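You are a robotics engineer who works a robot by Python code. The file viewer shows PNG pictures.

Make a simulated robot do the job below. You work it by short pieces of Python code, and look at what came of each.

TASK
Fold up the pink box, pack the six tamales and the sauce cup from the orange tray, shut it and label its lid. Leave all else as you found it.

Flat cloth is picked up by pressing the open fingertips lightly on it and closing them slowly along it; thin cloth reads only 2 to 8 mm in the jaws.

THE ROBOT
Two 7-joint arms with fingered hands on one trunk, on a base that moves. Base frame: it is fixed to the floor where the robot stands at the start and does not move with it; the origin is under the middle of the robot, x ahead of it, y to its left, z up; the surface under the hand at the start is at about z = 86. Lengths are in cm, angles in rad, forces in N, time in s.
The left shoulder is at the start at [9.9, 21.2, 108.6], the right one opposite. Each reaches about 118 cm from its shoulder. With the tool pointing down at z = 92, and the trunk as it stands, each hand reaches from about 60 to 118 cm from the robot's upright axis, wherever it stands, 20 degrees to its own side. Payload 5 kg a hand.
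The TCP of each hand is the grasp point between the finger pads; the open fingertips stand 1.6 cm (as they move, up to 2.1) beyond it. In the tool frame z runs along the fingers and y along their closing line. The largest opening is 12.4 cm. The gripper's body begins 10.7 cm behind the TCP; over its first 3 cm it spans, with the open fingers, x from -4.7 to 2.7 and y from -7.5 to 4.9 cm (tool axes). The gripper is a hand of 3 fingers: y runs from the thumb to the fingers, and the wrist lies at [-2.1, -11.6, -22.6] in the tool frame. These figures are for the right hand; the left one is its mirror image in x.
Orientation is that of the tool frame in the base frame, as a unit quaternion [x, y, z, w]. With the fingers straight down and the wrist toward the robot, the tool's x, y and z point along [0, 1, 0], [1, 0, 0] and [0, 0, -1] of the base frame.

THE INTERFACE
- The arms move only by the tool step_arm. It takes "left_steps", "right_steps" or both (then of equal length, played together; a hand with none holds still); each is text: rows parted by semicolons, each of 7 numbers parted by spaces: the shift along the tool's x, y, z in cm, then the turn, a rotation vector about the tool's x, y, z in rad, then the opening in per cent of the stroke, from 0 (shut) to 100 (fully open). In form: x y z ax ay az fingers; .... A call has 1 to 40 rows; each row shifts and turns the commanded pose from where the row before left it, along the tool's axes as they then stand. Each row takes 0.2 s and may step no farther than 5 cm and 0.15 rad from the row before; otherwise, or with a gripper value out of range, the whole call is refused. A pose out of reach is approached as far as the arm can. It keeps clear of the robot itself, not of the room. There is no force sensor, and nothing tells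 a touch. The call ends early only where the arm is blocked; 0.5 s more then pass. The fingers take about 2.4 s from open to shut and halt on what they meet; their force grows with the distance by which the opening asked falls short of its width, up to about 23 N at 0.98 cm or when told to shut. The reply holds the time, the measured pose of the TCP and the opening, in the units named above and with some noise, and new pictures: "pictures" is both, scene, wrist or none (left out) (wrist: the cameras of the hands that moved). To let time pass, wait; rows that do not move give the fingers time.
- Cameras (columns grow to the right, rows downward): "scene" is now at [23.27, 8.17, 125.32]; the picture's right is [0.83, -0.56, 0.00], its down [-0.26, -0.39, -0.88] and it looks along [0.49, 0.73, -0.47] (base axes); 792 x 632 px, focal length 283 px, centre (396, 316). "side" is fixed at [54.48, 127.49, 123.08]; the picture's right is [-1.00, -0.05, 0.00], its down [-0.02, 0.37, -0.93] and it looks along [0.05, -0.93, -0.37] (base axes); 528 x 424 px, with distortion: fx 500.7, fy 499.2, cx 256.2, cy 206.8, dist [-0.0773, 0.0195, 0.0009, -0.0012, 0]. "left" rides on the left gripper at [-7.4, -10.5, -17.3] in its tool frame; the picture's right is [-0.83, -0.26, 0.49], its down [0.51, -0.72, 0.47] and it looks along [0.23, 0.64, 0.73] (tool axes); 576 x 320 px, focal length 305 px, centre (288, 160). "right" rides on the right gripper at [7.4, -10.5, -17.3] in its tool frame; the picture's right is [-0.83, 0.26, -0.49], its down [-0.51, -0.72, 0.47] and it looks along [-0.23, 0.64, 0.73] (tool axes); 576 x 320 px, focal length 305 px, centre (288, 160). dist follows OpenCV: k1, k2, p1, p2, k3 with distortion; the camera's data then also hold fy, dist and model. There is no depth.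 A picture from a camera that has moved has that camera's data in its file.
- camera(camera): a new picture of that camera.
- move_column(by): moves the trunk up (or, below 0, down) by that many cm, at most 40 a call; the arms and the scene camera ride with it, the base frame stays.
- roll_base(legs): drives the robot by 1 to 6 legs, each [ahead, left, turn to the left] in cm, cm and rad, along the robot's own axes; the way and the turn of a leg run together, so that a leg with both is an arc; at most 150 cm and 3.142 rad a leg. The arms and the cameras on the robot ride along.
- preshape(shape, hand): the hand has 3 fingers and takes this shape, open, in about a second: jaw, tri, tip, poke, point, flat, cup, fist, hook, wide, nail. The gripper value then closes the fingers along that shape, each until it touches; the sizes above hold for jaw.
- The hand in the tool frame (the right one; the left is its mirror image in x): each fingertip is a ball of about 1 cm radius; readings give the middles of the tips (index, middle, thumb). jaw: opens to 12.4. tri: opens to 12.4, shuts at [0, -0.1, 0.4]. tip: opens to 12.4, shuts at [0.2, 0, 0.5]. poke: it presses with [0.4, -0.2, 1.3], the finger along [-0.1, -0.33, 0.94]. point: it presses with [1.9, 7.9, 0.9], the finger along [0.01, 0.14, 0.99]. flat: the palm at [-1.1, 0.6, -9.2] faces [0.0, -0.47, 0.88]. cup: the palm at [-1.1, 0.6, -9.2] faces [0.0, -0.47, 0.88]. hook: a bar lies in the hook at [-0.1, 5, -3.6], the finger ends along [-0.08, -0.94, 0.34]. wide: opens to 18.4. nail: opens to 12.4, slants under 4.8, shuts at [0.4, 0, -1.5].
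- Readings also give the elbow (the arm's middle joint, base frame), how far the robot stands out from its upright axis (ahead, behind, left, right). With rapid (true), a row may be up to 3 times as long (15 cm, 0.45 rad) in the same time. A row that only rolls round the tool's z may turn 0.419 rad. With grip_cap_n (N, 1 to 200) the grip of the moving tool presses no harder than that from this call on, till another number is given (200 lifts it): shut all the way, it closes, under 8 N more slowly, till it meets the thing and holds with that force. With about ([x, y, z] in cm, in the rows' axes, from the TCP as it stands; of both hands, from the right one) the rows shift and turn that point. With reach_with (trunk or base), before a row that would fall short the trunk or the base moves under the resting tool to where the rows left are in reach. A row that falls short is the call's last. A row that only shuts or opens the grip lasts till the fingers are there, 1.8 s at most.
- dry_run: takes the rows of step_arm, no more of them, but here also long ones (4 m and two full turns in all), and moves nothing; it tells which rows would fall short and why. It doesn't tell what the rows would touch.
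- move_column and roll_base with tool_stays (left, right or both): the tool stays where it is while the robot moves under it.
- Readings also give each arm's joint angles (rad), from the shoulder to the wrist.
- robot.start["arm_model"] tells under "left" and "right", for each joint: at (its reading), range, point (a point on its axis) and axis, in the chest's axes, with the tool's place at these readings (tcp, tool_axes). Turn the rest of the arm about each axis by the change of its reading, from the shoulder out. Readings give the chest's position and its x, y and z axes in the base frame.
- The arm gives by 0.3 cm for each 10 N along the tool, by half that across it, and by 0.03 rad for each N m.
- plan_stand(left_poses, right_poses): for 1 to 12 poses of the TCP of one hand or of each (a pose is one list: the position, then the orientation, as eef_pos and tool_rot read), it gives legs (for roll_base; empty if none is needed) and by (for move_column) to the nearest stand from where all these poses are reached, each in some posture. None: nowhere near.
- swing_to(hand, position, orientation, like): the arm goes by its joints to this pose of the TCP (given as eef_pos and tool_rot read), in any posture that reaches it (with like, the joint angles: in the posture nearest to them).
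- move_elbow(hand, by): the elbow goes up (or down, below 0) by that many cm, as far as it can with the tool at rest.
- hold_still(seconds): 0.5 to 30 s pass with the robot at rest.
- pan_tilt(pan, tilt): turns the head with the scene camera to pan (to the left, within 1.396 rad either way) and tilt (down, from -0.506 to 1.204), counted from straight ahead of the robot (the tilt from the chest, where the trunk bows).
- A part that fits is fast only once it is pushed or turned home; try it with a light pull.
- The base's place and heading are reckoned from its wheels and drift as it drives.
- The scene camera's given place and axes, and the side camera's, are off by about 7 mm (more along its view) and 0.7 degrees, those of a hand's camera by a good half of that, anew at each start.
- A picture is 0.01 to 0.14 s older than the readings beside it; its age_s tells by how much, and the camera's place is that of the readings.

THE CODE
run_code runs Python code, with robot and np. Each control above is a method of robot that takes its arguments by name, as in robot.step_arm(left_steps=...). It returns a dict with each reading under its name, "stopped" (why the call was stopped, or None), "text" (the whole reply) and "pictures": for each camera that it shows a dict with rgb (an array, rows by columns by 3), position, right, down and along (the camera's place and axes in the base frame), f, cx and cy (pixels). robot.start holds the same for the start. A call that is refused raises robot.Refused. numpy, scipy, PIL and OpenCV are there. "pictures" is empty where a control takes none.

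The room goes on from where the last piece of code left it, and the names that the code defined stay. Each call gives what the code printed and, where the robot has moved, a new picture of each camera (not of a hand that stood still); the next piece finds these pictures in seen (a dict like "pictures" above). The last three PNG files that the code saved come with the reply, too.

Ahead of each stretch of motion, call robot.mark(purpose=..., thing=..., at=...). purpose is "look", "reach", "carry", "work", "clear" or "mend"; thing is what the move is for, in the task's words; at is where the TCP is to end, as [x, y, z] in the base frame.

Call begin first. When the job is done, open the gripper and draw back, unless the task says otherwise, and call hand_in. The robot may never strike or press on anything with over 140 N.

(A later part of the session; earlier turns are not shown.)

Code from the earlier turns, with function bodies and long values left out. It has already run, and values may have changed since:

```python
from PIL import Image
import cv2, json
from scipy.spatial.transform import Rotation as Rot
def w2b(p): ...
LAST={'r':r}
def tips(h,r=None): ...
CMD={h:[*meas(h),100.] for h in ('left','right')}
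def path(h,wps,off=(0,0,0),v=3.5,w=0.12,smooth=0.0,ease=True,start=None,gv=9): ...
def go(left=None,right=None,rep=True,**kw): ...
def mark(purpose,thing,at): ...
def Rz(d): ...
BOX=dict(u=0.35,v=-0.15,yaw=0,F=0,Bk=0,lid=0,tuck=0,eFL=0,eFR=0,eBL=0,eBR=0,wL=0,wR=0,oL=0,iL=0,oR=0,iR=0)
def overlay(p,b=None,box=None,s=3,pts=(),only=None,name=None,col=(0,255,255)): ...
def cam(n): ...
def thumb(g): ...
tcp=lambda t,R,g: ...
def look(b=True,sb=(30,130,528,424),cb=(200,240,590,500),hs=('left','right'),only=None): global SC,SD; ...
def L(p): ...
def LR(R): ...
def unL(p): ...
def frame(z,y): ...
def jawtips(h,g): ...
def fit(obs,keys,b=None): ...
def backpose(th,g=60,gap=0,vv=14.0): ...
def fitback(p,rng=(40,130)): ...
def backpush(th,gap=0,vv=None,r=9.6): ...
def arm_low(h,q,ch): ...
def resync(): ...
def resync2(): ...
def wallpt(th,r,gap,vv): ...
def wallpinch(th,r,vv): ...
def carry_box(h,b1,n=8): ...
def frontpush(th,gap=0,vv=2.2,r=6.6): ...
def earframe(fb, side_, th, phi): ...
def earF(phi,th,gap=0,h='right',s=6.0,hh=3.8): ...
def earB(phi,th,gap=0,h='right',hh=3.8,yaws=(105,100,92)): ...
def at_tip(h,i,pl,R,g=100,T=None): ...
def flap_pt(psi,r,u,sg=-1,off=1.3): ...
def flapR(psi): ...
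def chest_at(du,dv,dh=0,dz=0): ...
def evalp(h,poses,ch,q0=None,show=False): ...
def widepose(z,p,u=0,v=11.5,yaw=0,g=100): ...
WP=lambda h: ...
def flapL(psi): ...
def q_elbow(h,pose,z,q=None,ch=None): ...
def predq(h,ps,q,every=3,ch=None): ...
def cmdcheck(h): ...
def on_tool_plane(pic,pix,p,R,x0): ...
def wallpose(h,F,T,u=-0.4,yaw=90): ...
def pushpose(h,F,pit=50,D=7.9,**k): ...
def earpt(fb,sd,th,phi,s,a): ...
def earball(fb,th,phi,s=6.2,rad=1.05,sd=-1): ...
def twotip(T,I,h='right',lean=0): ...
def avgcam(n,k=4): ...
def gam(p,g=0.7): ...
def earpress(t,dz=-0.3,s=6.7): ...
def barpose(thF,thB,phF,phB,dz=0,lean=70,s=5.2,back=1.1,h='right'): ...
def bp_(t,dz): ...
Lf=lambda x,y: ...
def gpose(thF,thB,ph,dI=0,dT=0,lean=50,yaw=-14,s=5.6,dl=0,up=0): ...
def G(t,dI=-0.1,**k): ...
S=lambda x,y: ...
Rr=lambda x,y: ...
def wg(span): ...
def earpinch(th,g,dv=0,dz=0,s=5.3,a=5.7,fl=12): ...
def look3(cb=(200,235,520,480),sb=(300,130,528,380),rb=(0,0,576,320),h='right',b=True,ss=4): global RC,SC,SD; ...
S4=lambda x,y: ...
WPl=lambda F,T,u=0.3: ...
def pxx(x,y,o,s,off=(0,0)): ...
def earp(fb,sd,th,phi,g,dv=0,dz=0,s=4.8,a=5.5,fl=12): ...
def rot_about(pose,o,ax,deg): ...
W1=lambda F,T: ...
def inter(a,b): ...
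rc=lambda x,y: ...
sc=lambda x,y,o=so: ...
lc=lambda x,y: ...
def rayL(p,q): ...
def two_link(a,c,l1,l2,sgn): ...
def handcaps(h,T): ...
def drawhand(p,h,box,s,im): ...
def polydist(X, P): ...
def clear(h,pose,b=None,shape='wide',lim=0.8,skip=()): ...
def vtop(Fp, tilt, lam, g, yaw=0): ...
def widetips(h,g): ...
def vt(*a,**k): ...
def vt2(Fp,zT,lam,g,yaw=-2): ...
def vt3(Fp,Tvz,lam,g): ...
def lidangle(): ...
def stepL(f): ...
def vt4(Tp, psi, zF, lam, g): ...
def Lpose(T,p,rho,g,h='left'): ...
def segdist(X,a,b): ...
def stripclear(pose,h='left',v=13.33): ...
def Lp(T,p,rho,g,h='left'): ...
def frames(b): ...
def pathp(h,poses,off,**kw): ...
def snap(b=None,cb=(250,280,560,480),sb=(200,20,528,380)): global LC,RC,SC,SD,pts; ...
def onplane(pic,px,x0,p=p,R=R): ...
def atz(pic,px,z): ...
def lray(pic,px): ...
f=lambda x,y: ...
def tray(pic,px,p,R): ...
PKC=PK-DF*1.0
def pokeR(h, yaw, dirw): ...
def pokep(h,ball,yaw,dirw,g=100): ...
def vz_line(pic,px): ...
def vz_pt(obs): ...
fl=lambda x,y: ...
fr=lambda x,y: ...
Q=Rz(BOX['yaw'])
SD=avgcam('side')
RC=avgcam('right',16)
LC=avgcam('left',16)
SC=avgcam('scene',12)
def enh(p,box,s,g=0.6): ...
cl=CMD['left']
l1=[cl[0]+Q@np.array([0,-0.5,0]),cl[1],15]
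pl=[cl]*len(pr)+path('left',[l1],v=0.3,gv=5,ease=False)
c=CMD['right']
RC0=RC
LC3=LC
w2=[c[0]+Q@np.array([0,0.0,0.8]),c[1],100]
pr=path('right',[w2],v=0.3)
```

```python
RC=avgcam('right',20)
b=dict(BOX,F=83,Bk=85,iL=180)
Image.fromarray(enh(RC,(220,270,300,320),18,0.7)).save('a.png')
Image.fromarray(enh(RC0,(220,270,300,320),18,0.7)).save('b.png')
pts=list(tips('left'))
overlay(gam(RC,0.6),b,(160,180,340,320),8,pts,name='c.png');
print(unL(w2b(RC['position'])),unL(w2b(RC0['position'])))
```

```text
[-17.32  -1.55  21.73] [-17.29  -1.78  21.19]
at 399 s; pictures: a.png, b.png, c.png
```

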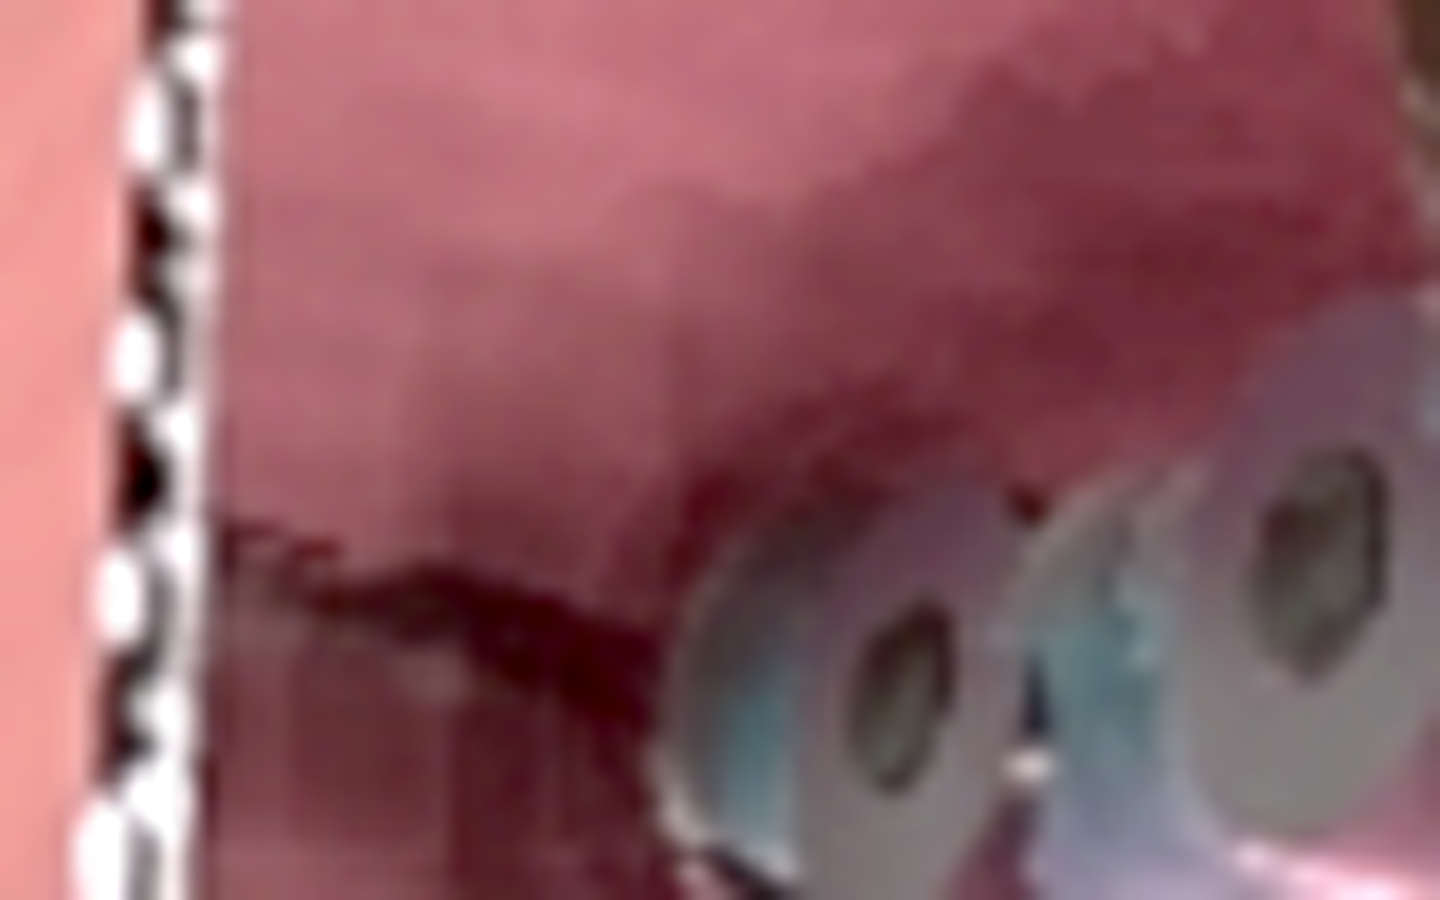

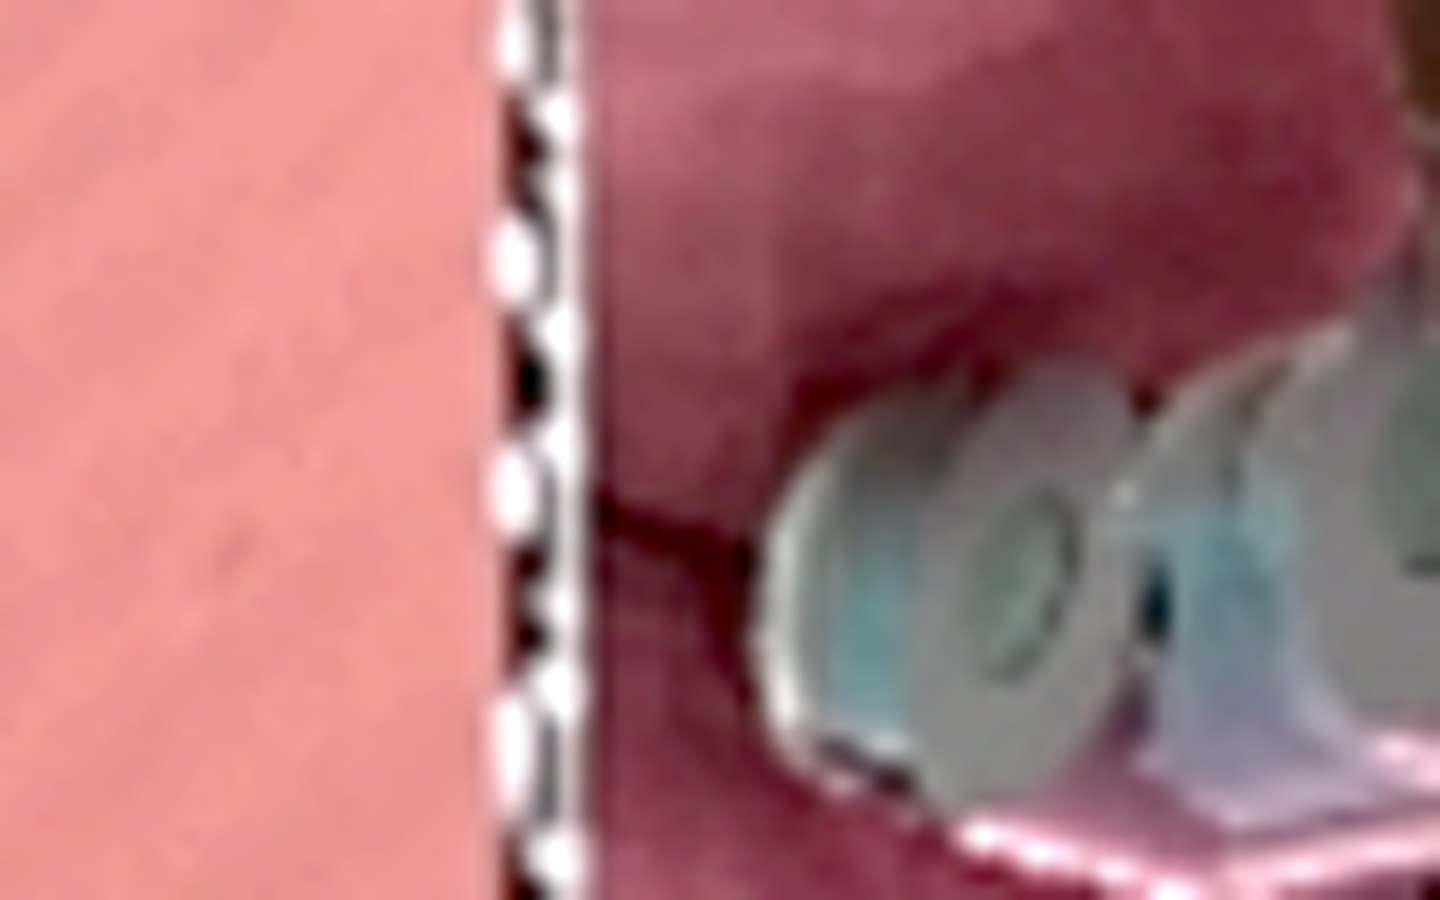

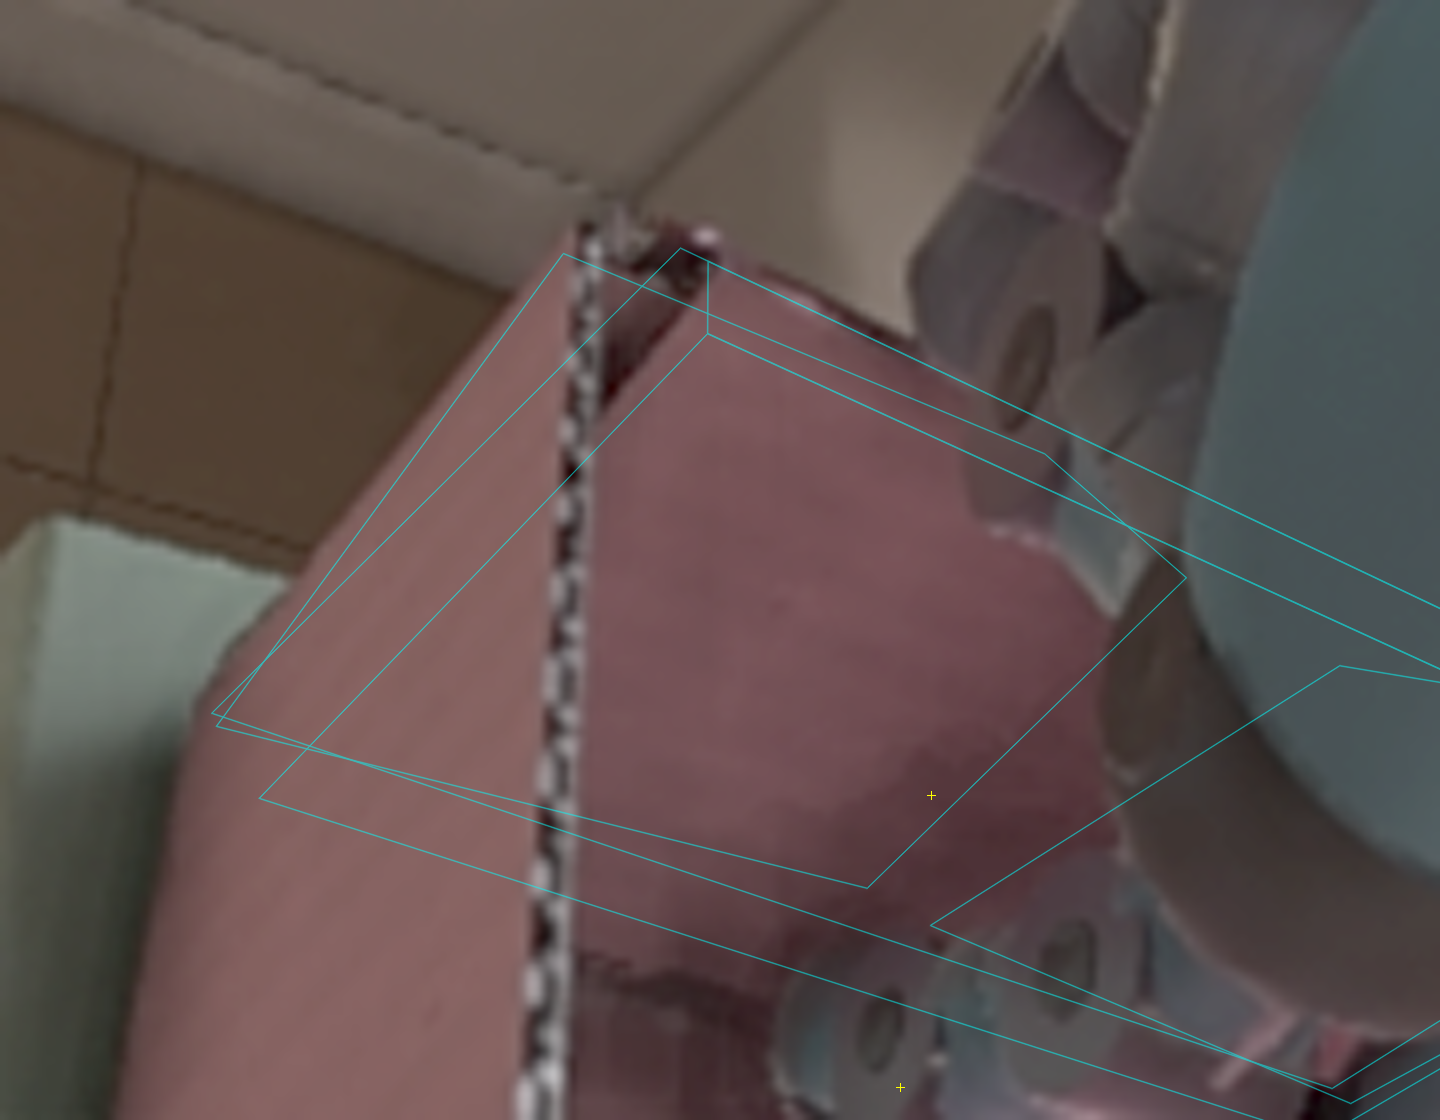

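```python
LC=avgcam('left',8)
Image.fromarray(enh(RC,(225,190,300,240),18,0.8)).save('a.png')
Image.fromarray(enh(LC,(260,70,380,150),12,0.8)).save('b.png')
```

```text
at 399 s; pictures: a.png, b.png
```

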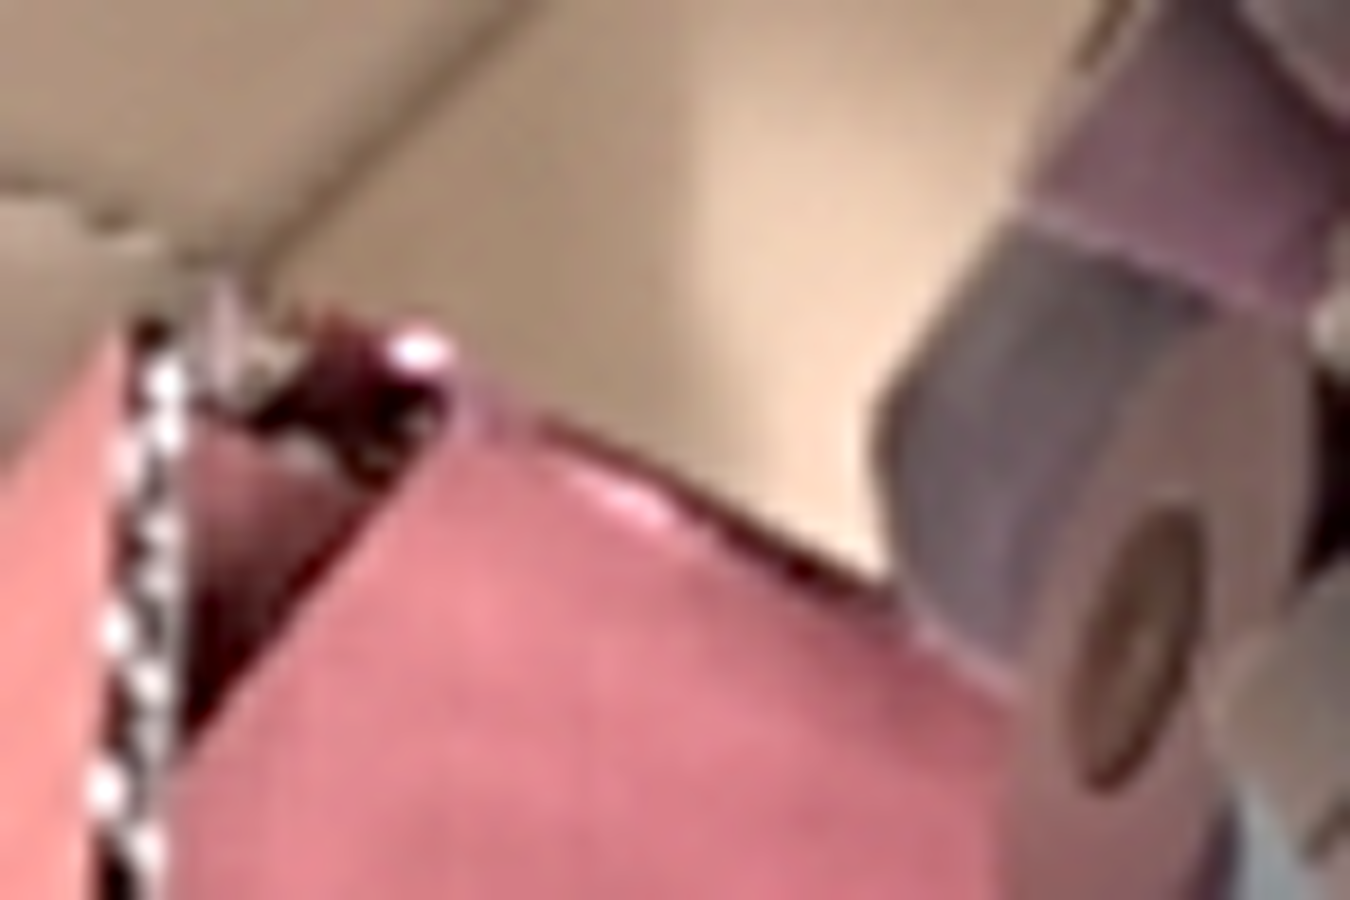

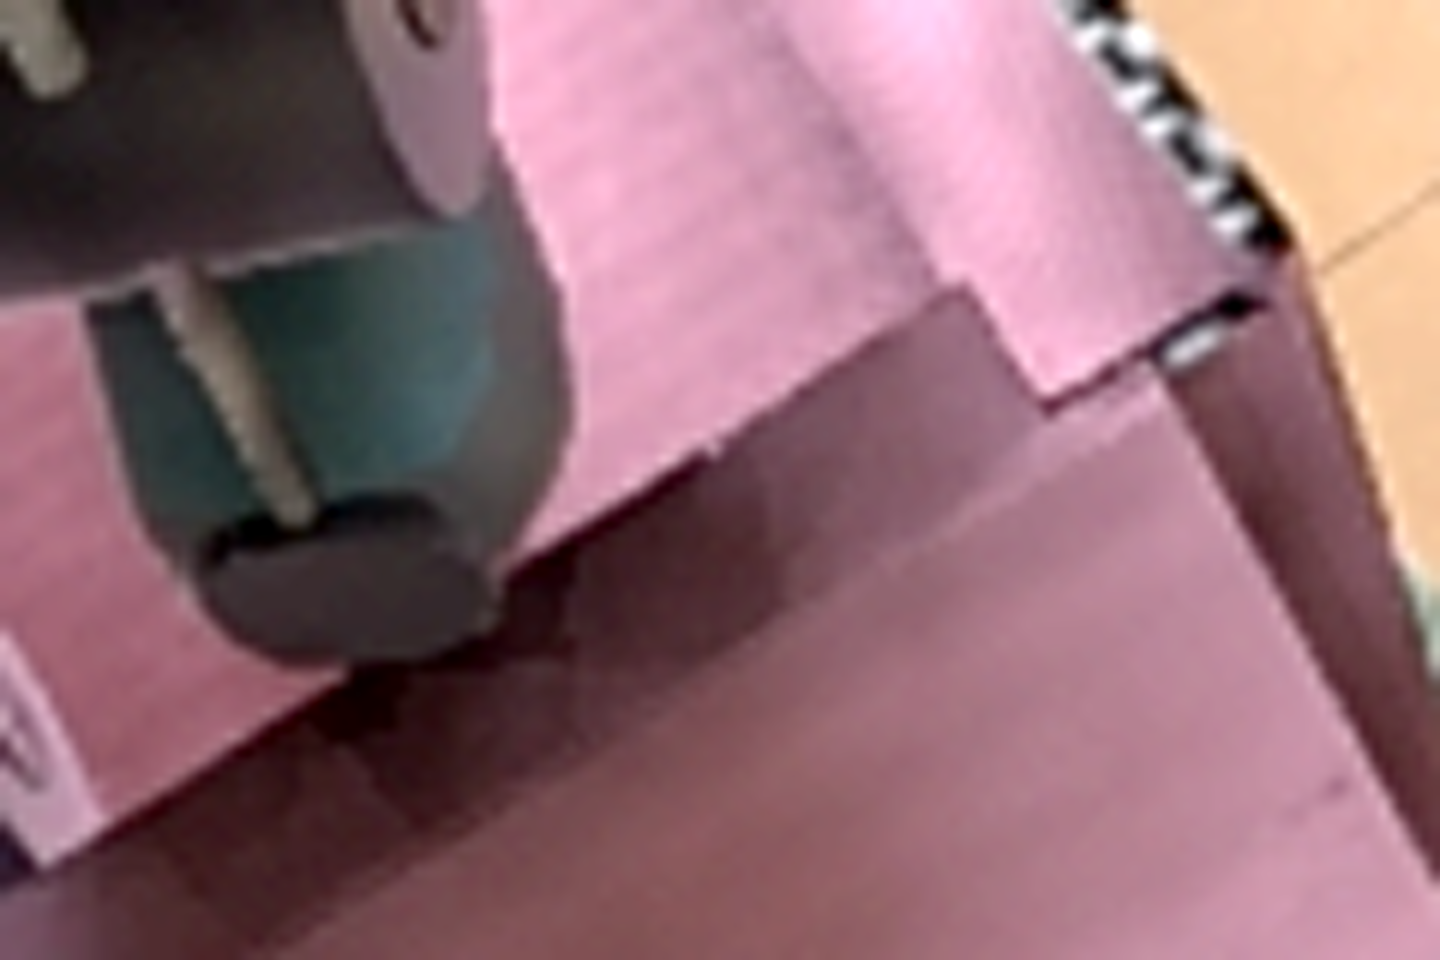

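```python
import inspect
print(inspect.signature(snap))
snap(dict(BOX,F=83,Bk=85,iL=170))
Image.fromarray(np.vstack([cv2.resize(SC['rgb'],None,fx=1.5,fy=1.5)])).save('a.png')
Image.fromarray(cv2.resize(SD['rgb'],None,fx=2.5,fy=2.5,interpolation=cv2.INTER_CUBIC)).save('b.png')
```

```text
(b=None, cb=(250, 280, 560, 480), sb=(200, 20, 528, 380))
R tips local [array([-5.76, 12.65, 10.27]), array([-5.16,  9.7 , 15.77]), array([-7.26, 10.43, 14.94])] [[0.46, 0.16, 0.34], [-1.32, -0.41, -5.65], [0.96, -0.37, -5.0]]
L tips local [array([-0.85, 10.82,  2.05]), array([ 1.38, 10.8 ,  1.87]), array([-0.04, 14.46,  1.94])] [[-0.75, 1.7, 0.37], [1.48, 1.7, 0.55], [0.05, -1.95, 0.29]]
at 399 s; pictures: c.png, a.png, b.png
```

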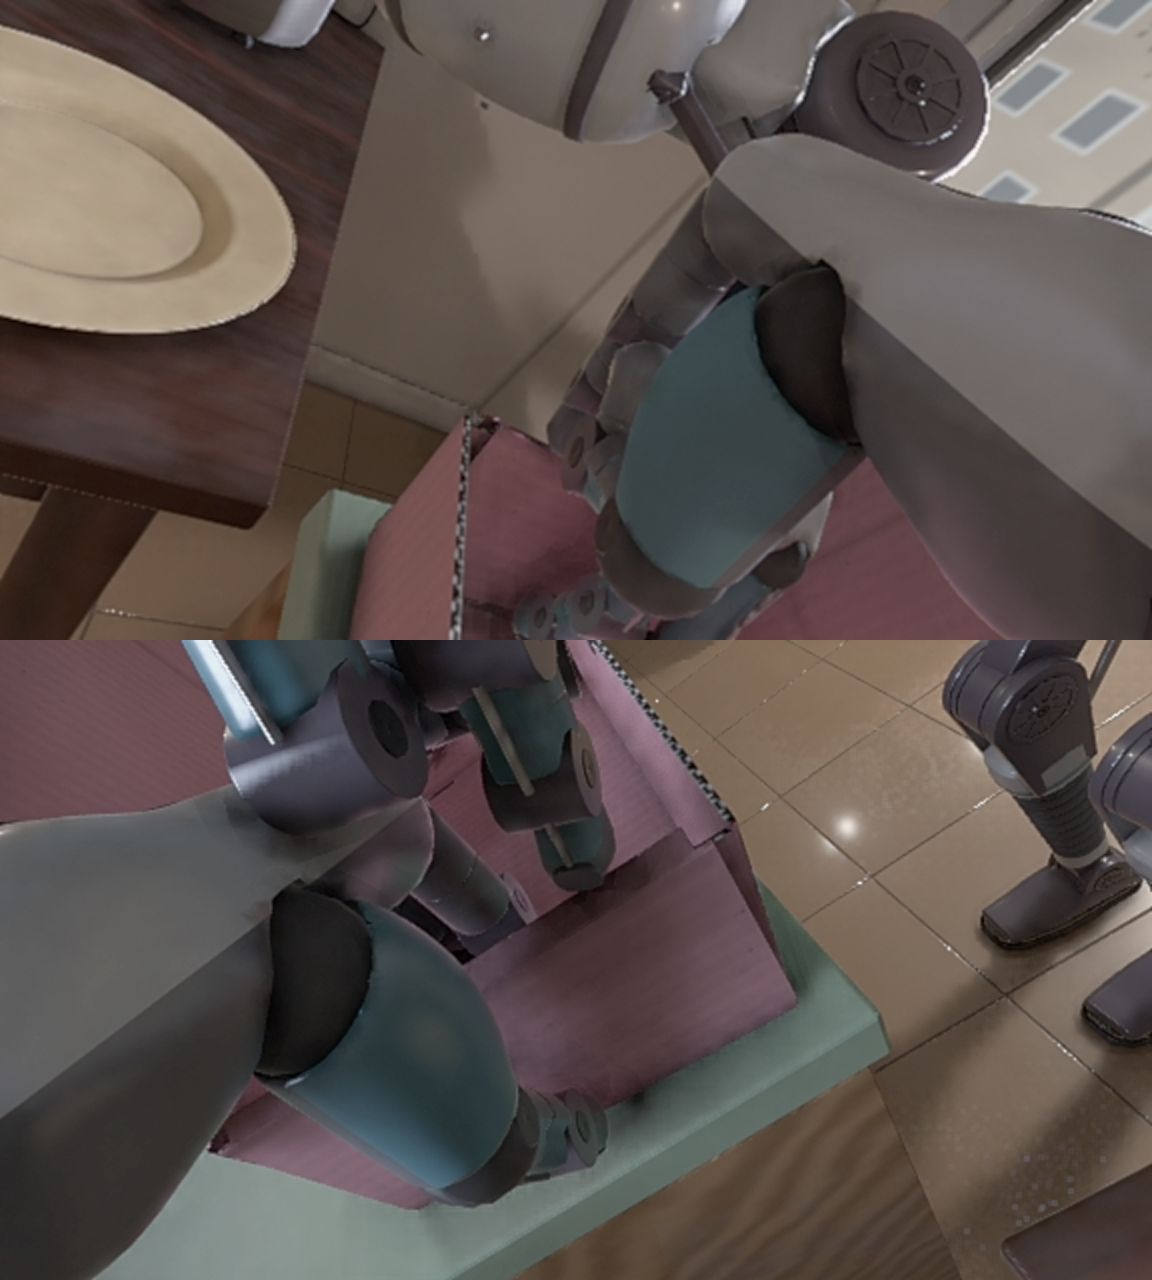

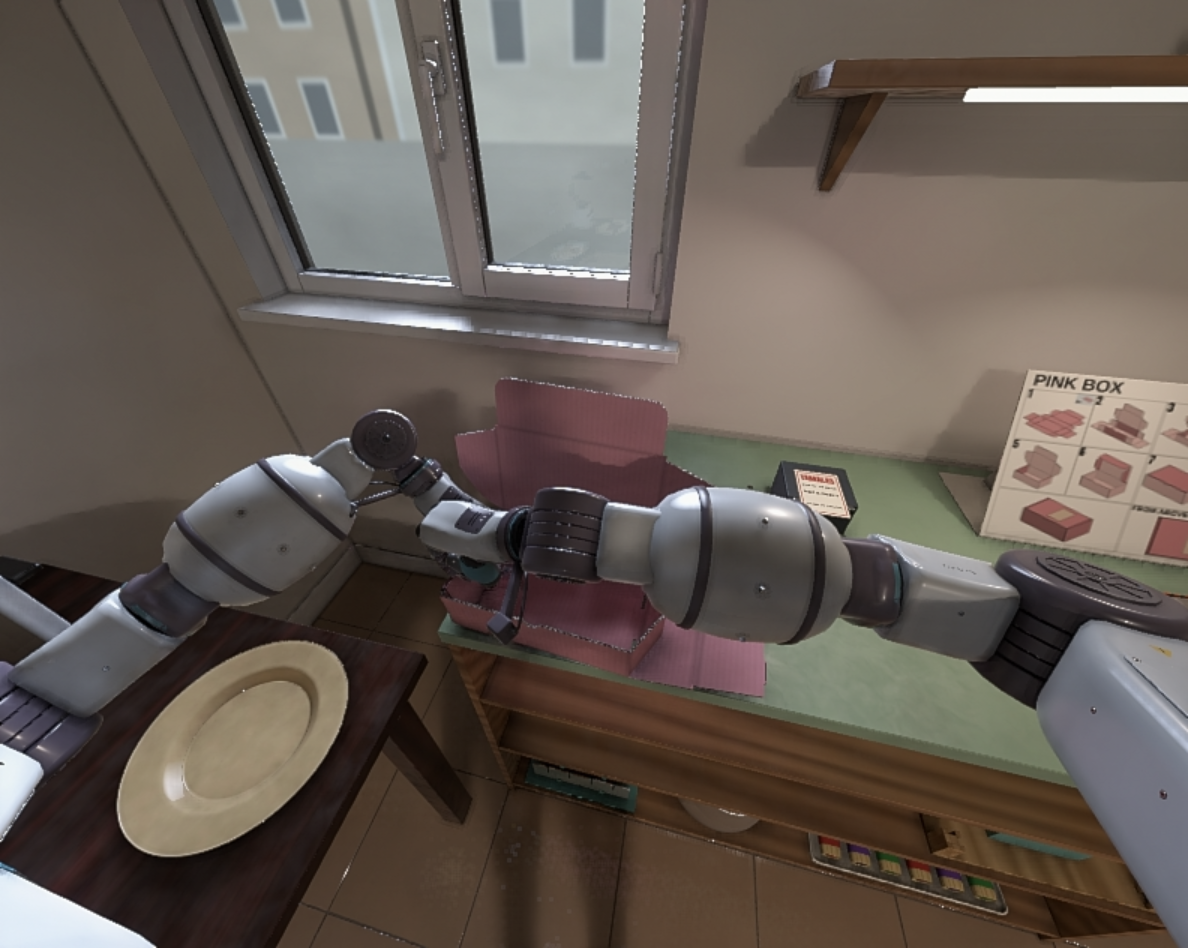

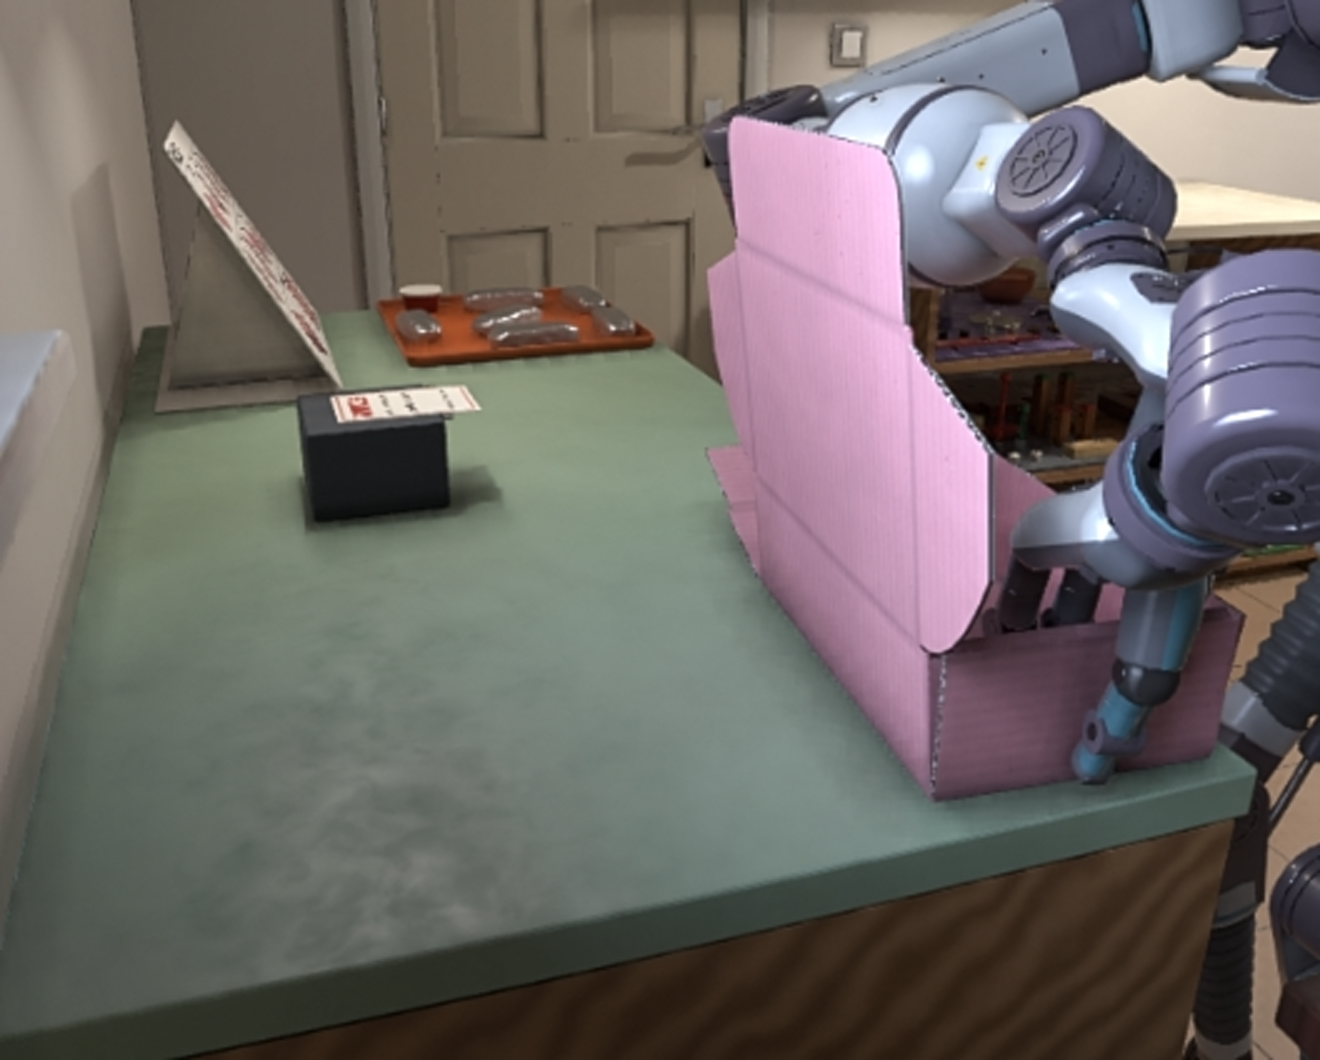

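```python
Q=Rz(BOX['yaw'])
def look3(tag=None):
    global SC,SD,RC,LC
    SD=avgcam('side');RC=avgcam('right');LC=avgcam('left');SC=avgcam('scene')
    a=enh(LC,(260,50,390,190),6);b=enh(RC,(220,190,330,320),6);c=enh(SD,(340,190,528,340),5)
    H=max(a.shape[0],b.shape[0]);pad=lambda x:np.pad(x,((0,H-x.shape[0]),(0,0),(0,0)))
    im=np.hstack([pad(a),pad(b)])
    if tag: HIST[tag]=(SC,SD,RC,LC,LAST['r'])
    print('R ball',unL(tips('right')[0]).round(2),'L tips',[unL(t).round(2) for t in tips('left')])
    return im,c
HIST={}
im0,c0=look3('p0')
mark('work','top of the left side wall of the pink box',L(np.array([-5.8,12.35,9.0])))
go(right=pathp('right',[pokep('right',(-5.8,12.4,9.9),78,(0.22,0,-1)),pokep('right',(-5.8,12.33,8.9),78,(0.22,0,-1))],PKC,v=0.35))
im1,c1=look3('p1')
Image.fromarray(im0).save('a.png');Image.fromarray(im1).save('b.png');Image.fromarray(np.hstack([c0,c1])).save('c.png')
```

```text
R ball [-5.76 12.65 10.27] L tips [array([-0.85, 10.82,  2.05]), array([ 1.38, 10.8 ,  1.87]), array([-0.04, 14.46,  1.94])]
right tcp [-11.4   24.47   9.98] err [-0.    0.02  0.74] rot err [ 0.55 -0.05  0.12] w 0.0 elbow [-14. -38.  25.] q [ 1.56  0.32 -1.54  2.03  0.6  -0.74  0.55]
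   tips [[-11.67, 25.01, 9.66], [-11.31, 21.83, 15.16], [-13.37, 22.66, 14.33]]
R ball [-5.7  12.53  9.66] L tips [array([-1.11, 10.64,  1.92]), array([ 1.16, 10.8 ,  1.96]), array([-0.35, 14.53,  1.93])]
at 401 s; pictures: scene, right, side, a.png, b.png, c.png
```

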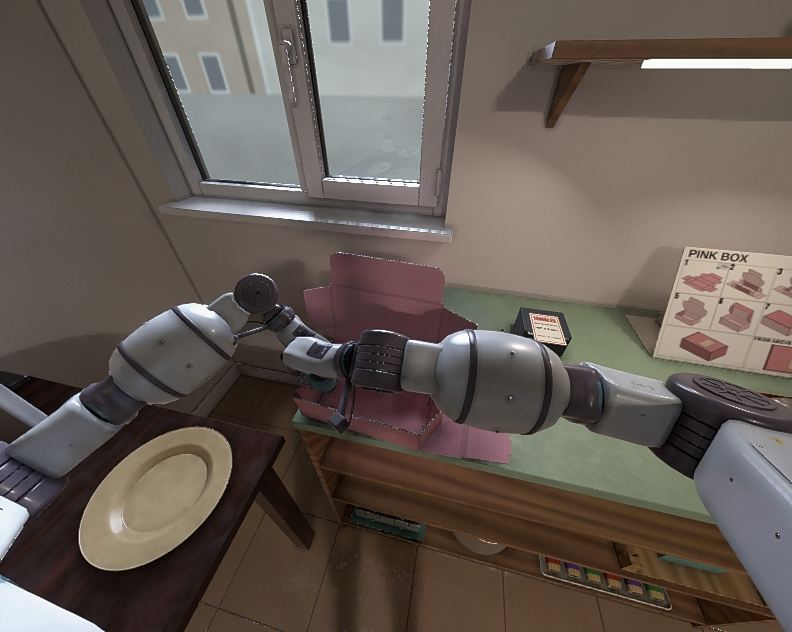

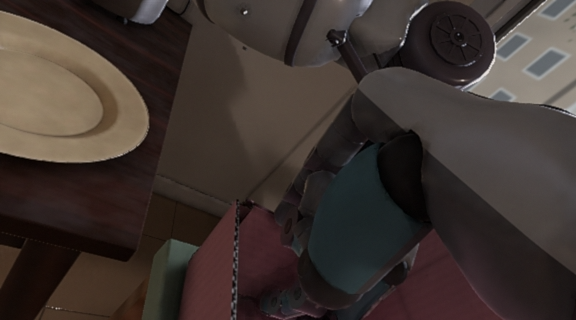

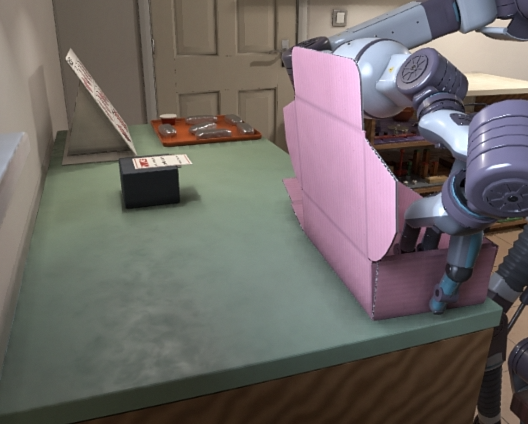

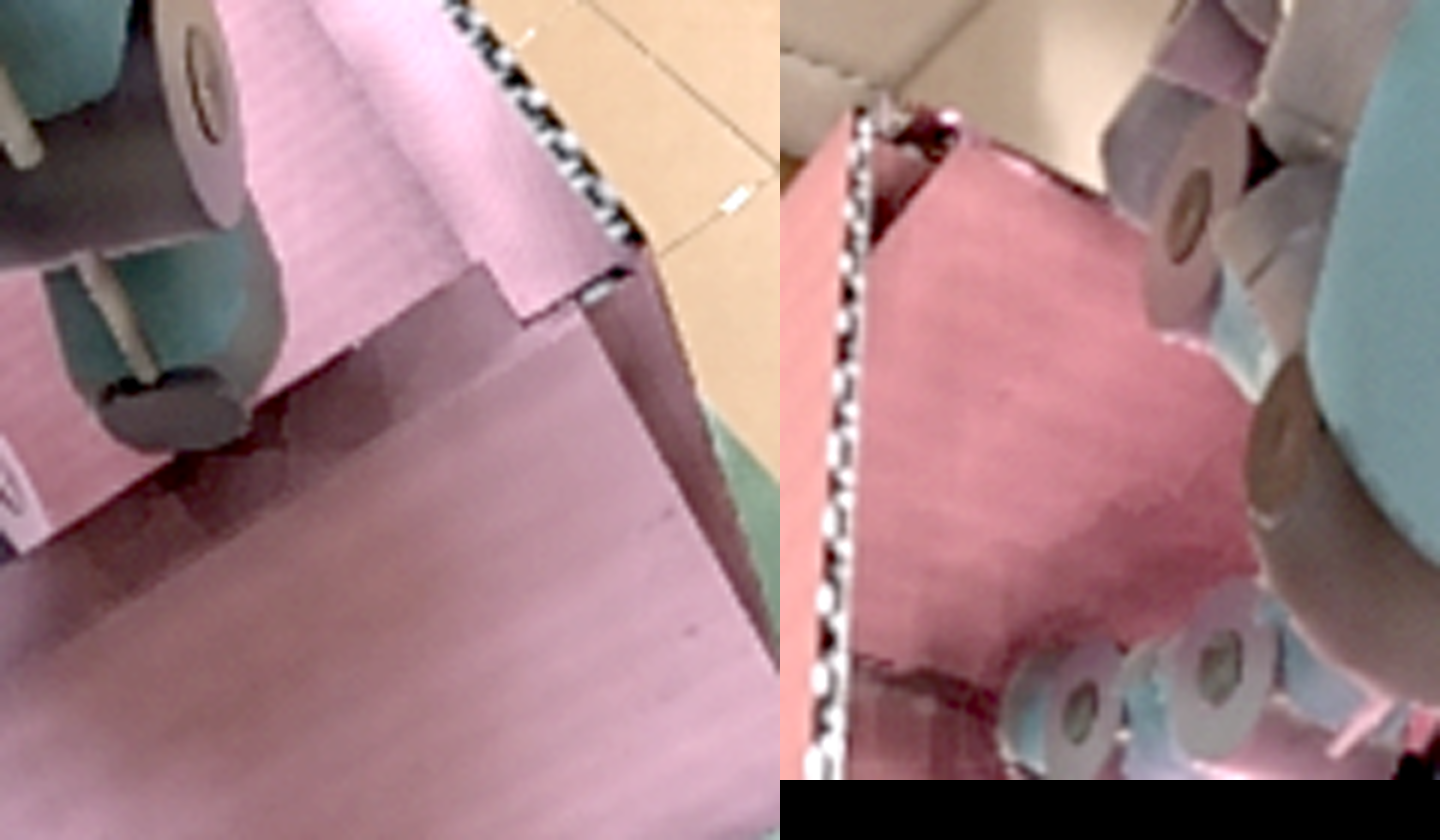

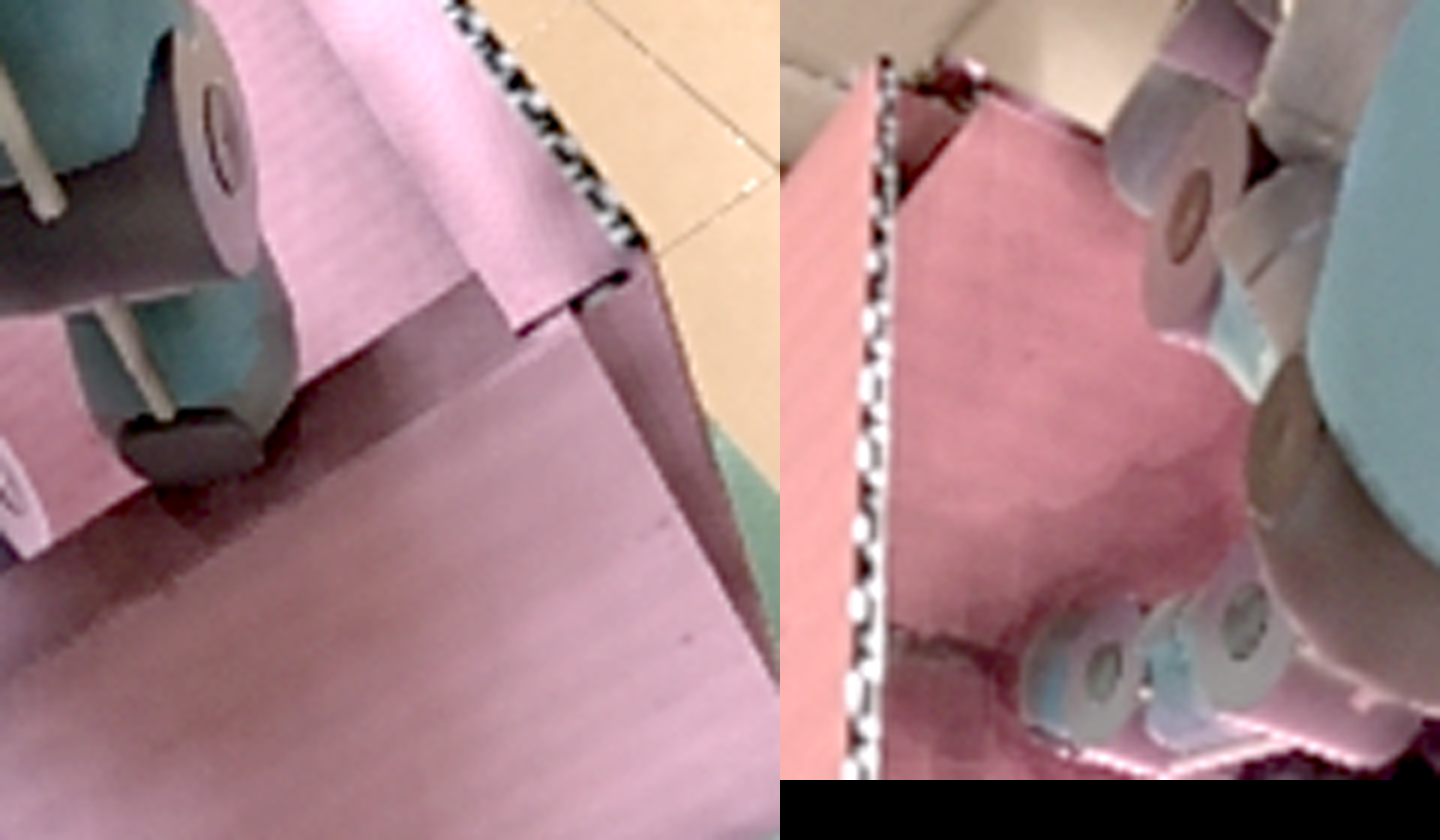

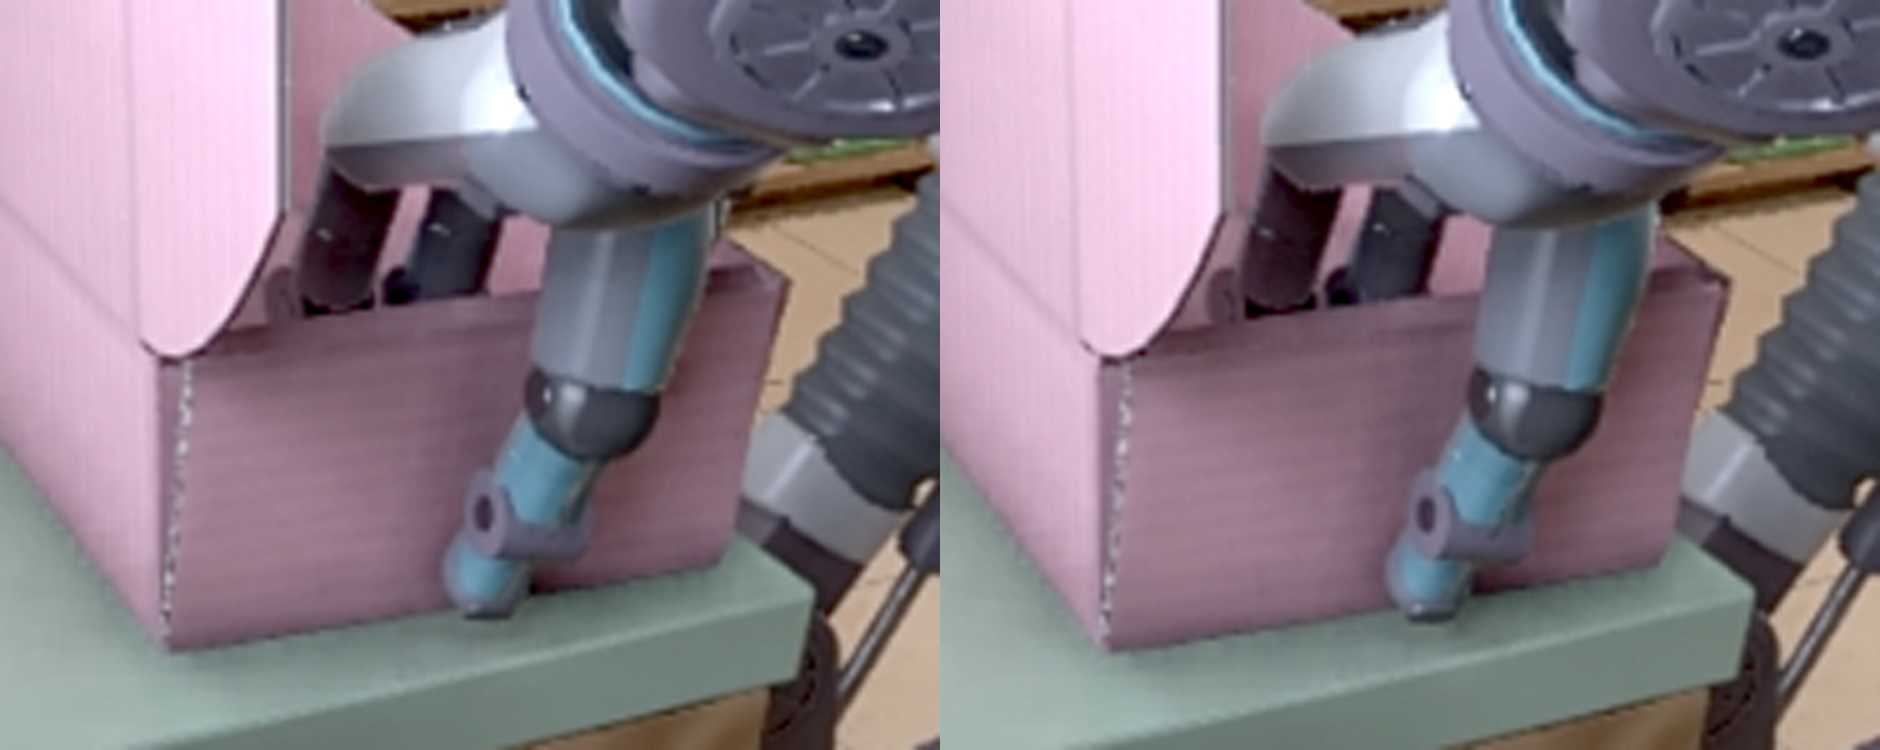

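```python
p,R,g=CMD['left'];Tc=unL(p+R@jawtips('left',g)[2]);print(Tc,g)
q=Lp(Tc,3,0,15);print(q[0]-p,Rot.from_matrix(R.T@q[1]).magnitude())
mark('work','inner wall of the pink box, left side',Lp(Tc,3,0,4)[0])
go(left=[Lp(Tc,3,0,g_) for g_ in (13,11,9,7,7,7)],grip_cap_n=200)
im2,c2=look3('p2')
Image.fromarray(im2).save('a.png');Image.fromarray(np.hstack([c1,c2])).save('c.png')
```

```text
[-0.29 14.4   1.75] 15.0
[0. 0. 0.] 7.618530971244977e-18
left tcp [-6.25 25.08  2.37] err [-0.01 -0.01  0.14] rot err [-0.02 -0.04 -0.19] w 1.13 elbow [-44.  54.  16.] q [ 0.73  0.93 -0.32  1.86  1.64 -1.51 -1.13]
   tips [[-7.08, 23.91, 2.0], [-4.8, 23.69, 1.98], [-6.18, 26.34, 2.05]]
R ball [-6.09 12.18  9.72] L tips [array([-1.06, 11.67,  2.  ]), array([ 1.23, 11.57,  1.98]), array([-0.29, 14.14,  2.05])]
at 403 s; pictures: scene, left, side, a.png, c.png
```

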